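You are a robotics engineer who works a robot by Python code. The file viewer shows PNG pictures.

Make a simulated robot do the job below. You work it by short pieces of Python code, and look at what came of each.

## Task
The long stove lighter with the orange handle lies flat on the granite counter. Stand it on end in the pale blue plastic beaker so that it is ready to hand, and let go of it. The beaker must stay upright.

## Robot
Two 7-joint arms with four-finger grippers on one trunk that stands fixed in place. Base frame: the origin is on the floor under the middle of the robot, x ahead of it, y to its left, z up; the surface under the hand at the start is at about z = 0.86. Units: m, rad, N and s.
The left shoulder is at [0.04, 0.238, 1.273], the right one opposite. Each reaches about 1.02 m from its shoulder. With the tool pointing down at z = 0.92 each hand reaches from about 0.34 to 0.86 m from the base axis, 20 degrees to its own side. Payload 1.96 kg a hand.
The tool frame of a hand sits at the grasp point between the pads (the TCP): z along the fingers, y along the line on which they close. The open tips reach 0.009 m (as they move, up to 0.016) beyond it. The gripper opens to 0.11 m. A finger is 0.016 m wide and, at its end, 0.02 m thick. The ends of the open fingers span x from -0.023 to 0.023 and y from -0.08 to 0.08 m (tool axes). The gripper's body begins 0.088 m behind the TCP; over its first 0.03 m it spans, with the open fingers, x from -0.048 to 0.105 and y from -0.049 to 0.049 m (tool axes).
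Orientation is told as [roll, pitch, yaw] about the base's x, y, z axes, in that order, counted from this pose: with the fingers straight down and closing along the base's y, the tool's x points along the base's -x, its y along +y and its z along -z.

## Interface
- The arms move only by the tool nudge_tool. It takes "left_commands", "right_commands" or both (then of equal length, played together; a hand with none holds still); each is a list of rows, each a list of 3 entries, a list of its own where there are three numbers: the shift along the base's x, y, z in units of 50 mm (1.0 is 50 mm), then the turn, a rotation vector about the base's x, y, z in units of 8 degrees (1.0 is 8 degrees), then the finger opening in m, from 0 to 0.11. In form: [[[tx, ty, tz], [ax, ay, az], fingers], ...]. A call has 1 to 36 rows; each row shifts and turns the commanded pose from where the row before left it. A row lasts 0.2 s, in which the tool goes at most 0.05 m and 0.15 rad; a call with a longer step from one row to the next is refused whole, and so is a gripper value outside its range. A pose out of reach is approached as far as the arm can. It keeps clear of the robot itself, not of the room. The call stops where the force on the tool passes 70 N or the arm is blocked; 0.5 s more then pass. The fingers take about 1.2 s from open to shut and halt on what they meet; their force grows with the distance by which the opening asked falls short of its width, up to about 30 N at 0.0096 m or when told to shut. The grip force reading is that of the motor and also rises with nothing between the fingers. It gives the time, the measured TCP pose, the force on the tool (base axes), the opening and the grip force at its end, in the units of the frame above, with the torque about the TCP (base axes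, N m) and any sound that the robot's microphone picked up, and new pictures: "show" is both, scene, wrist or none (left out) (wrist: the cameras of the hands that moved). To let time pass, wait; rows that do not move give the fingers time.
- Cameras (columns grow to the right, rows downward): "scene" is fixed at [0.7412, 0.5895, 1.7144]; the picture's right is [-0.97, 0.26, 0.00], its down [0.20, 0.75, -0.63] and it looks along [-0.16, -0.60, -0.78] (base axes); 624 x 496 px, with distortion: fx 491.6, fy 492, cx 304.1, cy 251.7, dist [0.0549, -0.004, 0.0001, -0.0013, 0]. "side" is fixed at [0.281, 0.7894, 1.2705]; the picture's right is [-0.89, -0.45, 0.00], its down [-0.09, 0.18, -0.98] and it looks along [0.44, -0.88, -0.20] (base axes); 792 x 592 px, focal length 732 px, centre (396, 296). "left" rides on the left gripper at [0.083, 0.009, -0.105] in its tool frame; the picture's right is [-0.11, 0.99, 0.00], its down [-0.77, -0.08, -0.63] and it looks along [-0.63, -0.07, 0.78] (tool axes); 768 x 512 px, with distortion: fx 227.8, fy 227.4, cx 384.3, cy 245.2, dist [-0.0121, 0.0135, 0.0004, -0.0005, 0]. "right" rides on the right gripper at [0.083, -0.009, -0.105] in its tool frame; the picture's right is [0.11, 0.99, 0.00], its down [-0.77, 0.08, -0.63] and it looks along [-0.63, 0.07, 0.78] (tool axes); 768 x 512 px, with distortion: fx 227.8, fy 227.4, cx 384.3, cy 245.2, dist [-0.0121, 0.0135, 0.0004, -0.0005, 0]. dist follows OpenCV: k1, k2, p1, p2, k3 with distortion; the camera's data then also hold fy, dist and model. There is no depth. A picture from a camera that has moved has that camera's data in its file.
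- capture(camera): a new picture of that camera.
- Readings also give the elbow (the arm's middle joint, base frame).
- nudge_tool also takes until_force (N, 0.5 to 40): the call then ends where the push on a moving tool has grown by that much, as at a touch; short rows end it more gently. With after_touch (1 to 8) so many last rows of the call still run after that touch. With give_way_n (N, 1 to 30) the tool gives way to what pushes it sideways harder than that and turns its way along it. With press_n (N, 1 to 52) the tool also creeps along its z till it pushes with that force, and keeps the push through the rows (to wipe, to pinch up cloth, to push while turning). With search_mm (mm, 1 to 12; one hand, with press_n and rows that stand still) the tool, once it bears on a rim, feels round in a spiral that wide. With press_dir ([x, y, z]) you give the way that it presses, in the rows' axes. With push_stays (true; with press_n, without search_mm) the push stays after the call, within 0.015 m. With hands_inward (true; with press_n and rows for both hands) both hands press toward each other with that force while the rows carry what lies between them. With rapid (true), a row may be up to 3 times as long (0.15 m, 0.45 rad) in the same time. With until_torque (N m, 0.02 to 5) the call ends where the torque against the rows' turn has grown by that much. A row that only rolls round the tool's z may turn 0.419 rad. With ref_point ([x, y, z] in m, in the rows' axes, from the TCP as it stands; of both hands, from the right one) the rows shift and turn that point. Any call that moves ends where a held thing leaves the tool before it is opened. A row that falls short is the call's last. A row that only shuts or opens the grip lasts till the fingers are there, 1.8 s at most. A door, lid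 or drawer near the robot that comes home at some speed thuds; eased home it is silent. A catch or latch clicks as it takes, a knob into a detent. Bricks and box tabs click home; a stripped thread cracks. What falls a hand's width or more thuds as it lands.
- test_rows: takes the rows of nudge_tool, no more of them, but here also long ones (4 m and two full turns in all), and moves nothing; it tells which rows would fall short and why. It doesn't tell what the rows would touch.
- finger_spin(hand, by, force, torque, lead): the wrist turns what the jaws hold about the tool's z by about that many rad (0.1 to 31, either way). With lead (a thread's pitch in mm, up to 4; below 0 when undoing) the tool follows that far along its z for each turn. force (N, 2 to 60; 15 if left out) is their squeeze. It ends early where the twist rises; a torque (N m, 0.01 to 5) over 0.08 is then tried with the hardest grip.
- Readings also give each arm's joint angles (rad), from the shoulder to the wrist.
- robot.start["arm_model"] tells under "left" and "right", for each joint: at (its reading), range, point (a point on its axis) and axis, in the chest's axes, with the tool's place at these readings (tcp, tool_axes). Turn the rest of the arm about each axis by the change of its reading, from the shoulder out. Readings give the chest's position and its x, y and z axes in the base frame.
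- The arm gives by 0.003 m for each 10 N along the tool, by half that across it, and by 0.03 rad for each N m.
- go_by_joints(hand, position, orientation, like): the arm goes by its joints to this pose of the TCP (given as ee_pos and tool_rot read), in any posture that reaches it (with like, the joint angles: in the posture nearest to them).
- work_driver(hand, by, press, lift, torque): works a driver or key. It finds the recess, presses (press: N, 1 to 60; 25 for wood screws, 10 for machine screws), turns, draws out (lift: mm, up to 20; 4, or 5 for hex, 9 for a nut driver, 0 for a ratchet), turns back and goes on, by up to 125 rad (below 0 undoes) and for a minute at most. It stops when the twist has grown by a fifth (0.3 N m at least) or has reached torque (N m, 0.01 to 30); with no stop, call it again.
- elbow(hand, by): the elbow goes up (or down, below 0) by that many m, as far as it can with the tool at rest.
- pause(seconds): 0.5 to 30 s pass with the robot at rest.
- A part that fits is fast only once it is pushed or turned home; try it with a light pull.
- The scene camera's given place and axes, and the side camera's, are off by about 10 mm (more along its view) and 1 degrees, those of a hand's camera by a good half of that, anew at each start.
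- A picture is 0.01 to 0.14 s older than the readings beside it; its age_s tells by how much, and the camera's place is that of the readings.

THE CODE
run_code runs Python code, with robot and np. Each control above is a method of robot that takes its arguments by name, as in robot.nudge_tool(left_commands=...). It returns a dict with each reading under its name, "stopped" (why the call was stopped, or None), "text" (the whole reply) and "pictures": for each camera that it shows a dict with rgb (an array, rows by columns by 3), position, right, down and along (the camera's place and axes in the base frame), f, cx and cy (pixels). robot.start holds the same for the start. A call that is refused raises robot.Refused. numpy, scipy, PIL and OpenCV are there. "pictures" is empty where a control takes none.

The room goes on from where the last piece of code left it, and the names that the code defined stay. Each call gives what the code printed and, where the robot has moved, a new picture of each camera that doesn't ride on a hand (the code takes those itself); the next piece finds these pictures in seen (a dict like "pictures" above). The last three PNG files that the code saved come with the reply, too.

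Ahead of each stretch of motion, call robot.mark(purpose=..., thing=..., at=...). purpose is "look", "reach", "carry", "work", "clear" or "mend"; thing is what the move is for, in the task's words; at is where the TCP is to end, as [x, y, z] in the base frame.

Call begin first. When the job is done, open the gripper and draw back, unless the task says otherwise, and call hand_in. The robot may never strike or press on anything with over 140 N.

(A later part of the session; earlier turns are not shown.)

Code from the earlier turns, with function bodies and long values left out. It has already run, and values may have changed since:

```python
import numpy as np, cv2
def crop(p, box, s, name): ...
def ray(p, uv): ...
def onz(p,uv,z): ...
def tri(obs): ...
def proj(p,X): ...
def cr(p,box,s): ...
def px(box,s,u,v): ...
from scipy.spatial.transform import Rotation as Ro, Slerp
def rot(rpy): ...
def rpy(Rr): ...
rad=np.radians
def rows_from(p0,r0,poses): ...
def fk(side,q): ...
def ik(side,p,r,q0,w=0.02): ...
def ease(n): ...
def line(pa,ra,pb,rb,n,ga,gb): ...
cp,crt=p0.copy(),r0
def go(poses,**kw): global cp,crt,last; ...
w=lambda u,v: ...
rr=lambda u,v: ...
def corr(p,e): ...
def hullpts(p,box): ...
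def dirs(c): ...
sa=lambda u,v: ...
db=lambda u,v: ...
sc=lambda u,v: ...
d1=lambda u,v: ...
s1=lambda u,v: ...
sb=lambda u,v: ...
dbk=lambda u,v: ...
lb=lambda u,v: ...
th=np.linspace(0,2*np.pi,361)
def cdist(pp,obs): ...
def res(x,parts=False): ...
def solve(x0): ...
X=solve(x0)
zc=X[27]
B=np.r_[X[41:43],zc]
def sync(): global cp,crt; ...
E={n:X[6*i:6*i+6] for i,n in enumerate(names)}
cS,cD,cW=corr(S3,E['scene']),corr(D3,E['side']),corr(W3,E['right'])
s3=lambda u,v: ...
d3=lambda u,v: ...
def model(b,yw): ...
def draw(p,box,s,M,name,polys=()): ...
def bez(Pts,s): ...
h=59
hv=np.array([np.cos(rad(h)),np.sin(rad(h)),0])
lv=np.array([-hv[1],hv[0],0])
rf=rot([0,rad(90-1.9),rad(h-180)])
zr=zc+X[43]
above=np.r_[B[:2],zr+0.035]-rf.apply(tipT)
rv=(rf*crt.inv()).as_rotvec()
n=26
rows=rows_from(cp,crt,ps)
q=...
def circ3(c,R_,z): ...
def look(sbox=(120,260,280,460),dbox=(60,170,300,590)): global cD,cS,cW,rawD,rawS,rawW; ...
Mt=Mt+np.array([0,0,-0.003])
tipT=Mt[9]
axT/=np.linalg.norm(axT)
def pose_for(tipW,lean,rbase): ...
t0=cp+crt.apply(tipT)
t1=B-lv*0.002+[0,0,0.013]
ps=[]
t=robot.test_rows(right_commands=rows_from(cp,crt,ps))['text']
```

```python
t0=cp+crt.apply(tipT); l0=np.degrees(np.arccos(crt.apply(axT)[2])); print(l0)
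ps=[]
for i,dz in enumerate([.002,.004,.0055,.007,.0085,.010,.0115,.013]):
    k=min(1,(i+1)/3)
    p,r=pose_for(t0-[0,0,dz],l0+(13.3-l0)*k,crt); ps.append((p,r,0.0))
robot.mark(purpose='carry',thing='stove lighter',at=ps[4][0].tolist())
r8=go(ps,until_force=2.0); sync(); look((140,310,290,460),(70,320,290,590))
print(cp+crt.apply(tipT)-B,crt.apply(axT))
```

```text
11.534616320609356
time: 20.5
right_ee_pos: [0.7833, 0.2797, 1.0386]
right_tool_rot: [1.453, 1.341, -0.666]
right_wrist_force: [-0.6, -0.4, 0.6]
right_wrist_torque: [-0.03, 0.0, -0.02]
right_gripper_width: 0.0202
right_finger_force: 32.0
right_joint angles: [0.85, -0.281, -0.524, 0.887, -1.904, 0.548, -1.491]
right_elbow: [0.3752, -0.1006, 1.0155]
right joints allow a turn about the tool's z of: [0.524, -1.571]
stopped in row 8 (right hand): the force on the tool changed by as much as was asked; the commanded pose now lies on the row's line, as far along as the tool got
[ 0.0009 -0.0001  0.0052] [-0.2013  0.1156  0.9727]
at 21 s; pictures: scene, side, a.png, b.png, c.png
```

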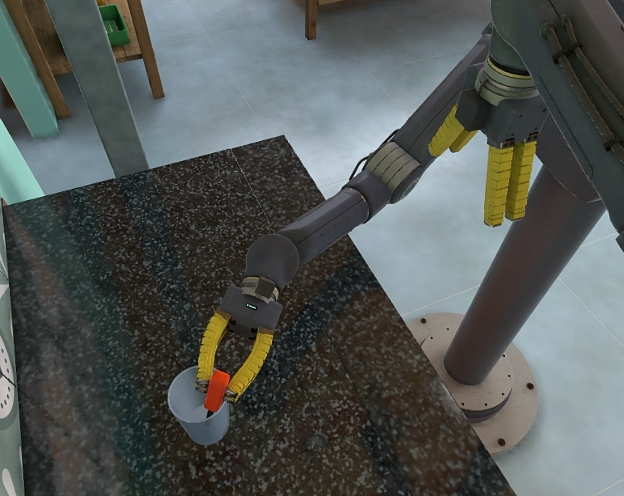

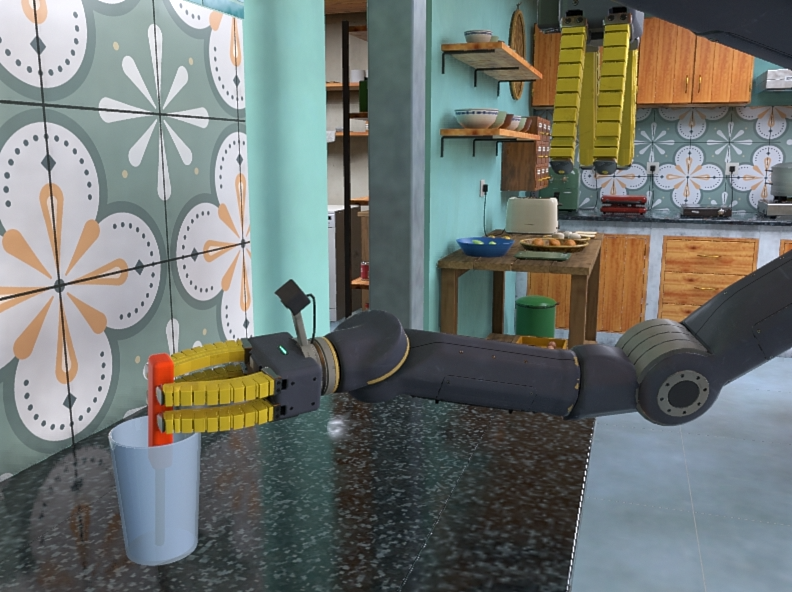

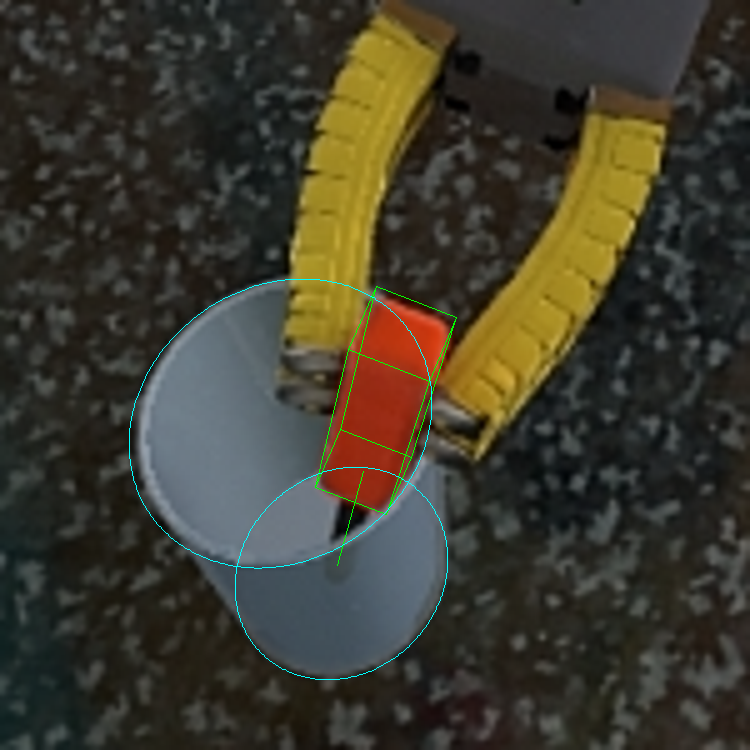

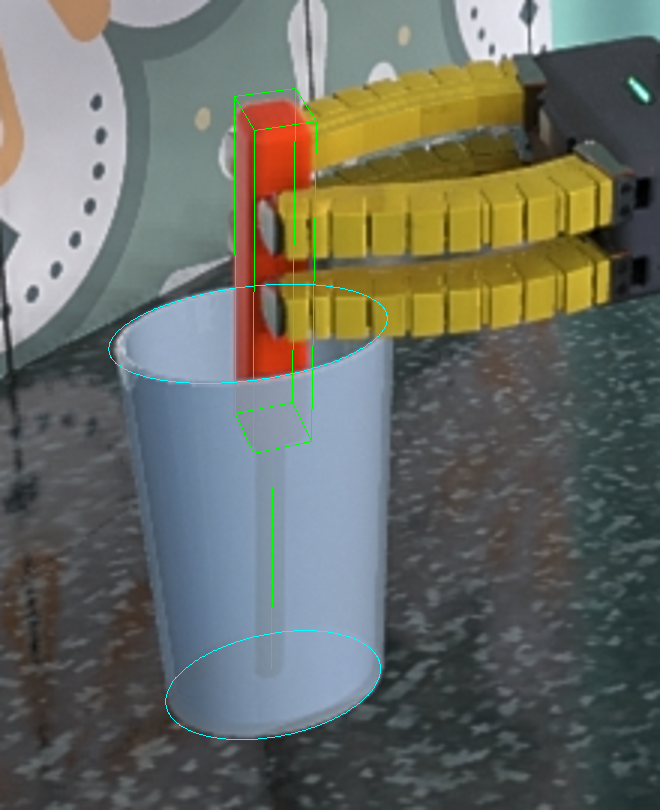

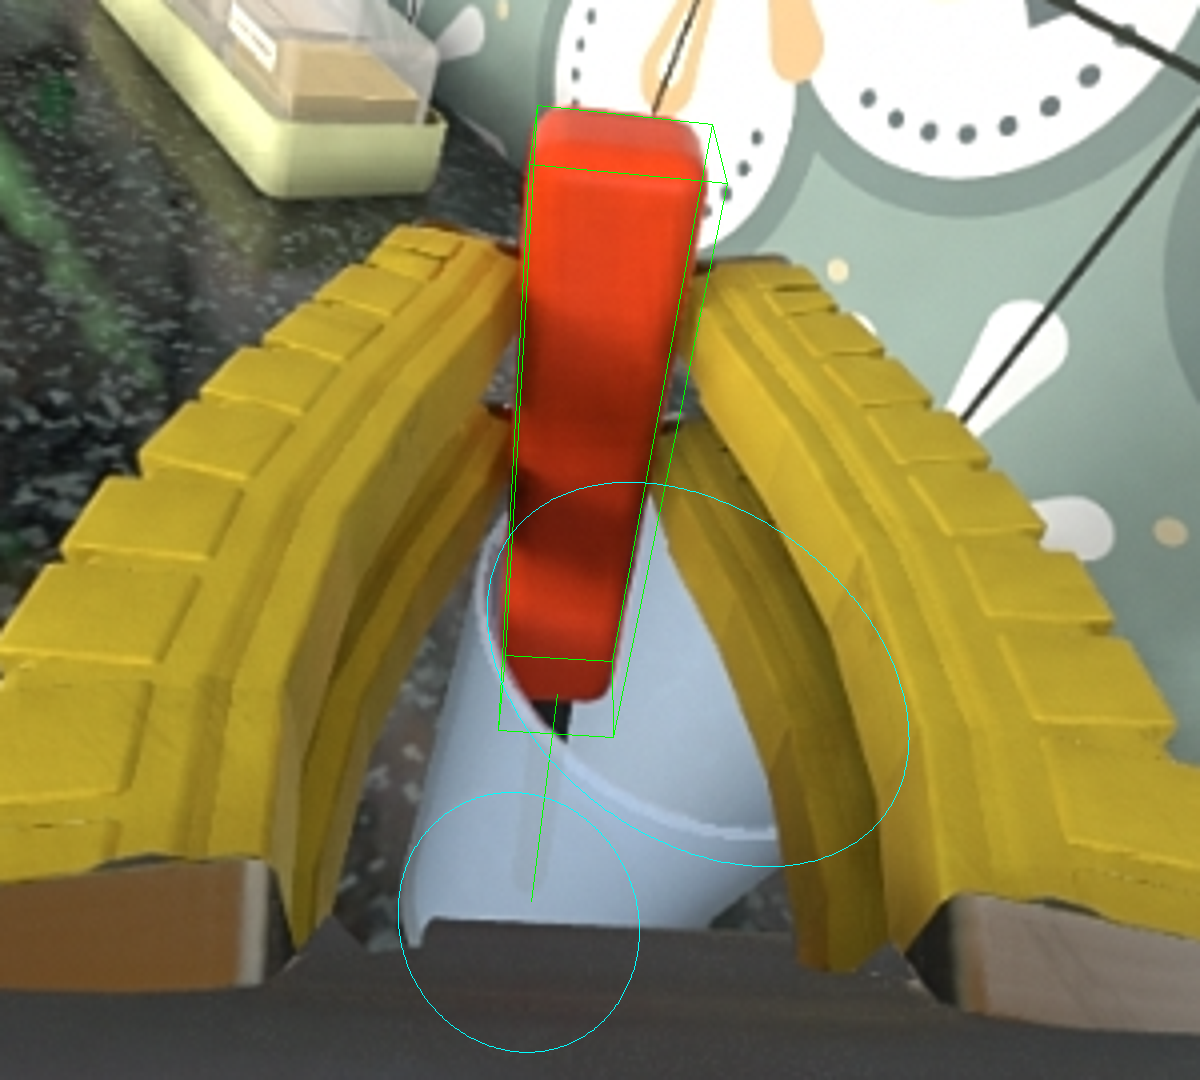

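```python
t0=cp+crt.apply(tipT)
dv=np.array([0.0034,-0.0009,0]); rvv=np.cross([0,0,1],dv)/0.128
ps=[]
for k in (.35,.75,1):
    r=Ro.from_rotvec(rvv*k)*crt; ps.append((t0-[0,0,.0008*k]-r.apply(tipT),r,0.0))
p,r,_=ps[-1]
robot.mark(purpose='carry',thing='stove lighter',at=p.tolist())
go(ps); sync()
robot.mark(purpose='clear',thing='stove lighter',at=cp.tolist())
r9=go([(cp,crt,.024),(cp,crt,.031),(cp,crt,.038),(cp,crt,.038)]); sync(); look((140,310,290,460),(70,320,290,590))
```

```text
time: 21.4
right_ee_pos: [0.7887, 0.2785, 1.0392]
right_tool_rot: [1.376, 1.362, -0.738]
right_wrist_force: [0.5, 0.5, 1.1]
right_wrist_torque: [-0.01, 0.02, 0.0]
right_gripper_width: 0.0202
right_finger_force: 31.6
right_joint angles: [0.867, -0.281, -0.524, 0.864, -1.908, 0.559, -1.466]
right_elbow: [0.3783, -0.1015, 1.0242]
right joints allow a turn about the tool's z of: [0.524, -1.571]
time: 23.1
right_ee_pos: [0.7888, 0.2785, 1.039]
right_tool_rot: [1.375, 1.362, -0.739]
right_wrist_force: [-0.6, 0.5, -0.3]
right_mean force: [-0.2, 0.1, 0.09]
right_wrist_torque: [0.01, 0.0, -0.01]
right_gripper_width: 0.0397
right_finger_force: 3.7
right_joint angles: [0.866, -0.281, -0.524, 0.866, -1.908, 0.557, -1.464]
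right_elbow: [0.3783, -0.1015, 1.0242]
right joints allow a turn about the tool's z of: [0.524, -1.571]
at 23 s; pictures: scene, side, a.png, b.png, c.png
```

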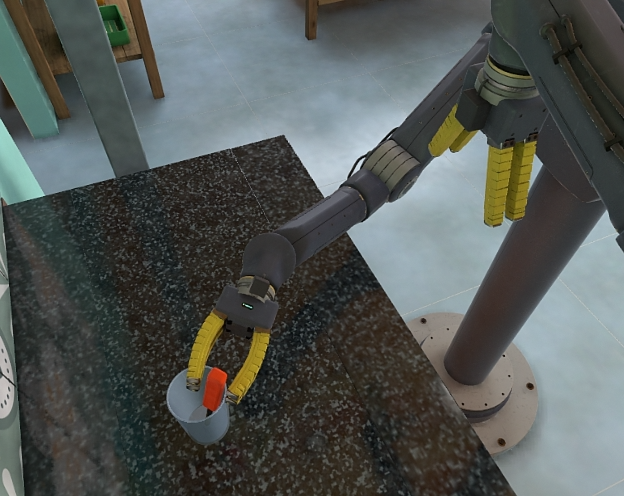

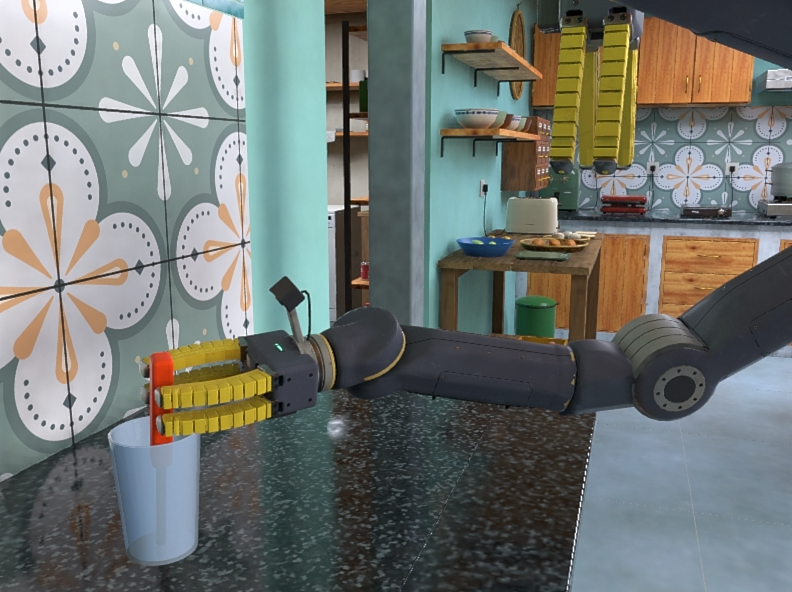

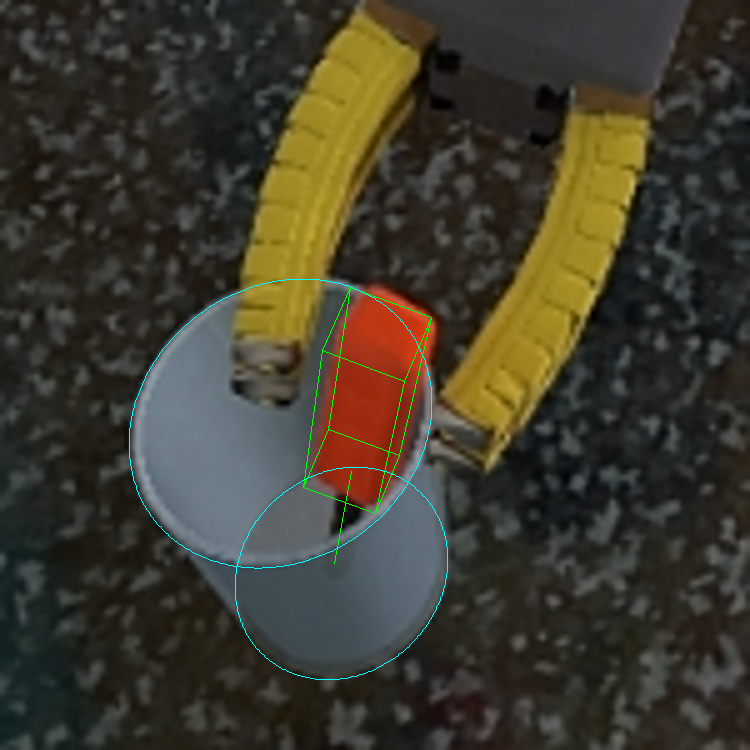

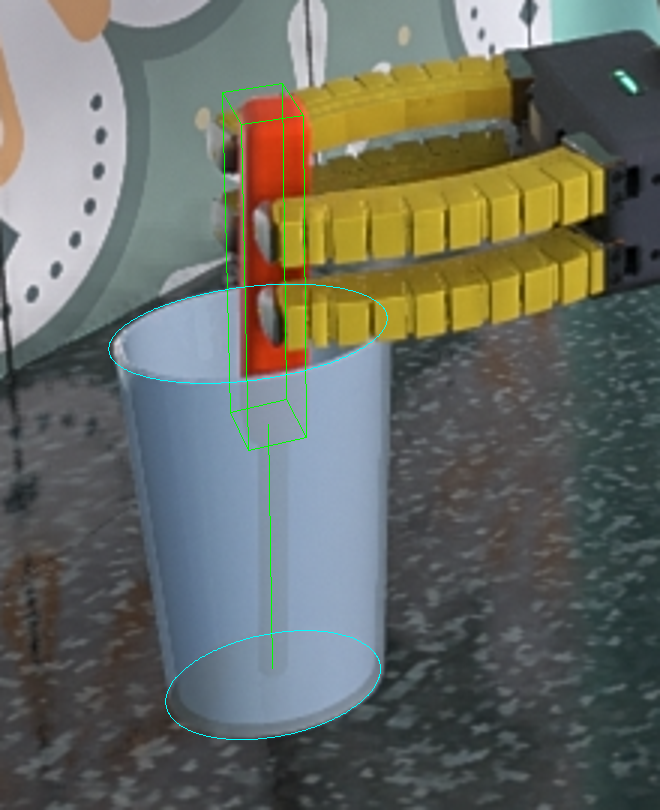

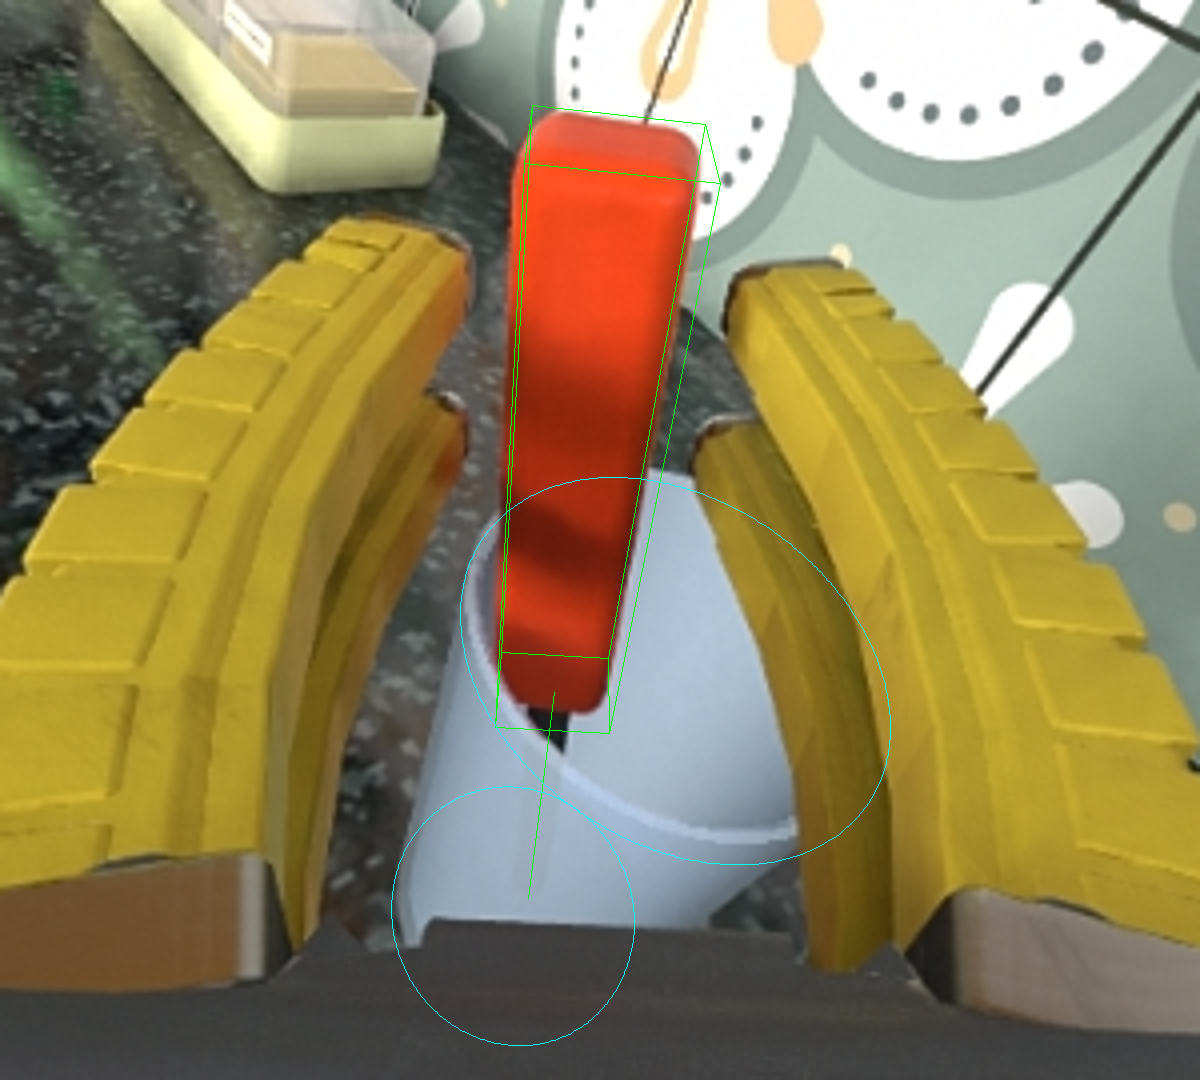

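```python
end=cp-hv*0.14+[0,0,0.09]
ps=[(bez([cp,cp-hv*.07+[0,0,.02],end],s),crt,0.07) for s in ease(9)]
t=robot.test_rows(right_commands=rows_from(cp,crt,ps))['text']; print(t)
if t.startswith('every'):
    Mfin=cp+crt.apply(Mt)
    robot.mark(purpose='clear',thing='stove lighter',at=end.tolist())
    r10=go(ps); sync()
    pol=[circ3(B,X[44],zr),circ3(B,X[45],zc)]
    draw(corr(robot.capture(camera='side')['pictures']['side'],E['side']),(70,320,290,590),3,Mfin,'a.png',pol)
    robot.pause(seconds=2)
    draw(corr(robot.capture(camera='side')['pictures']['side'],E['side']),(70,320,290,590),3,Mfin,'b.png',pol)
    draw(corr(robot.capture(camera='scene')['pictures']['scene'],E['scene']),(140,310,290,460),5,Mfin,'c.png',pol)
```

```text
every row is in reach
time: 25.4
right_ee_pos: [0.716, 0.1601, 1.1287]
right_tool_rot: [1.373, 1.36, -0.743]
right_wrist_force: [-0.3, 0.9, -0.4]
right_wrist_torque: [-0.01, 0.0, 0.01]
right_gripper_width: 0.0704
right_finger_force: 2.3
right_joint angles: [0.74, -0.017, -0.548, 1.562, -2.423, 0.843, -0.838]
right_elbow: [0.3589, -0.2124, 0.9663]
right joints allow a turn about the tool's z of: [1.047, -3.491]
at 27 s; pictures: scene, side, a.png, b.png, c.png
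```

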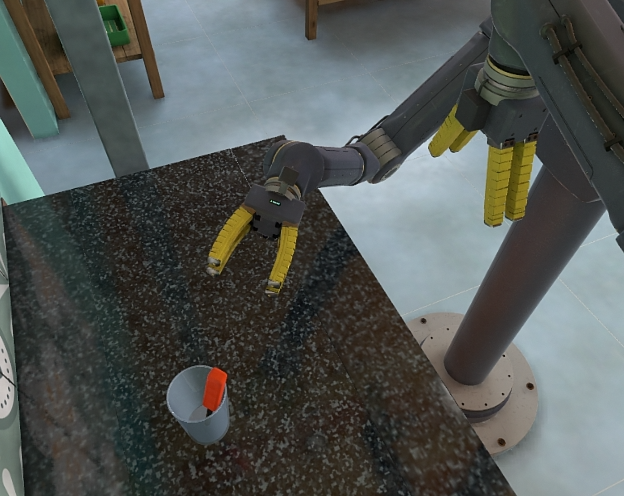

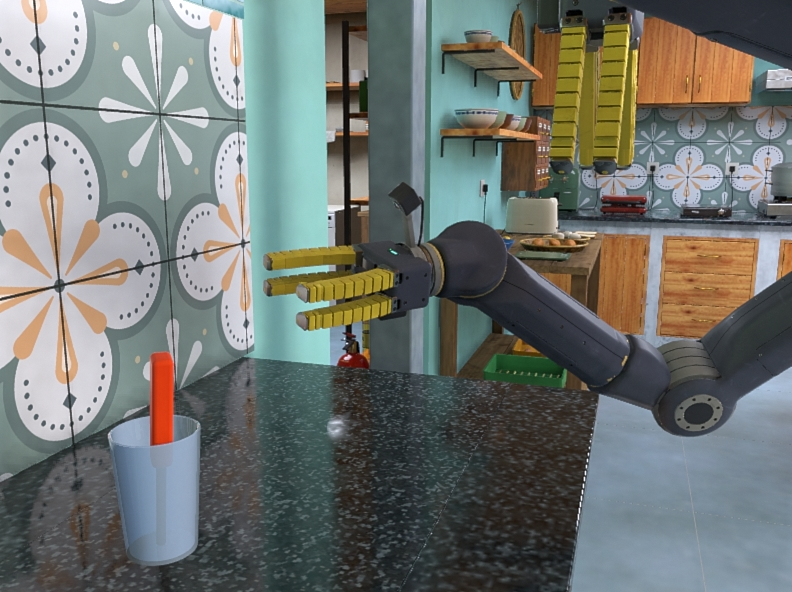

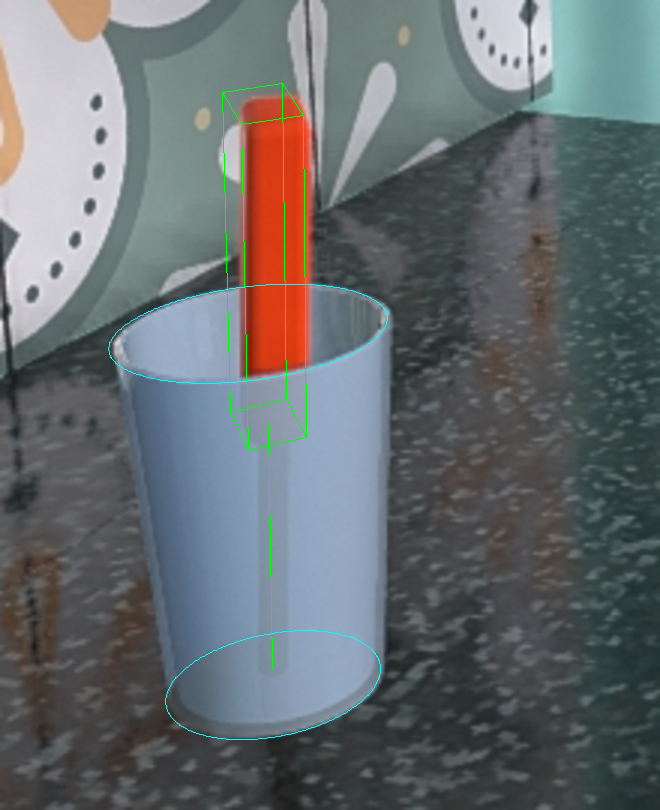

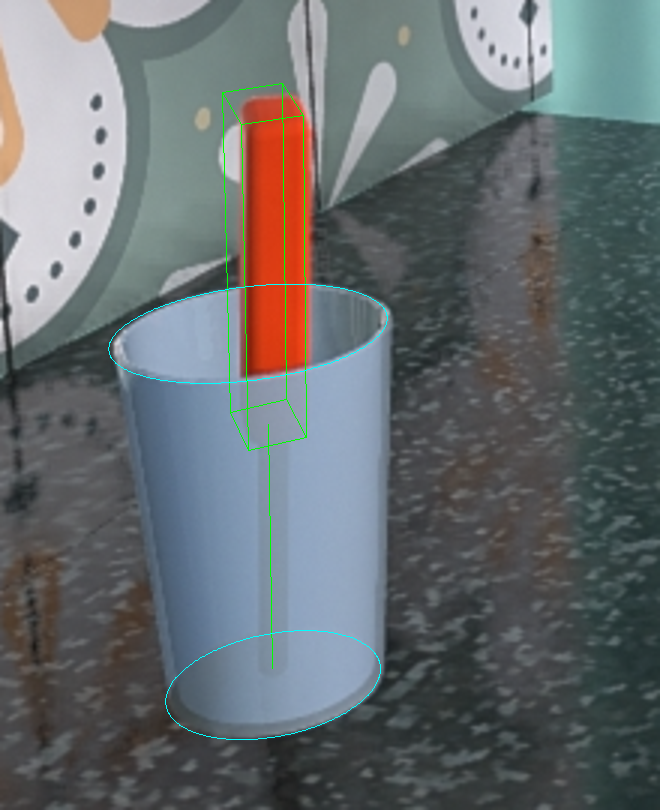

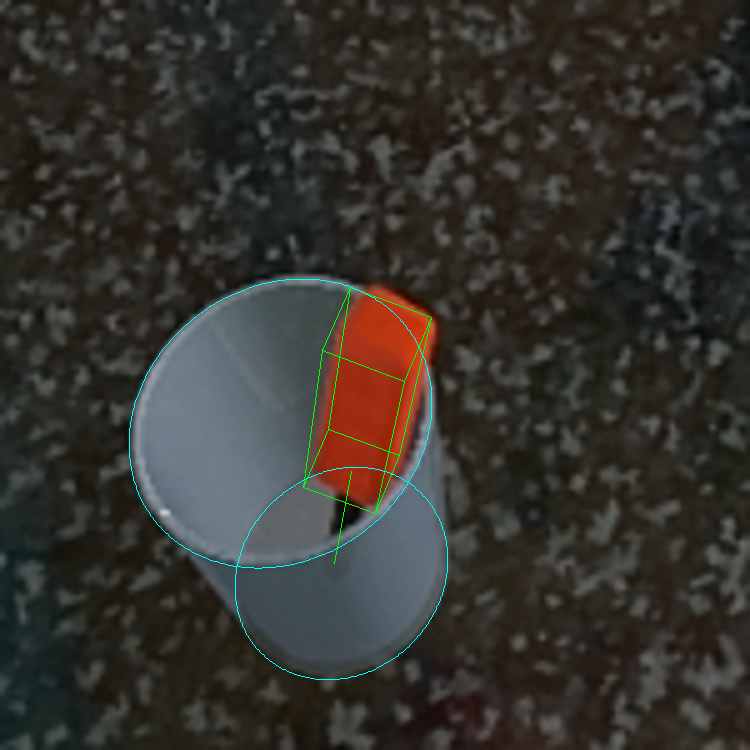

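Request:
hand_in()

```text
Handed in.
```

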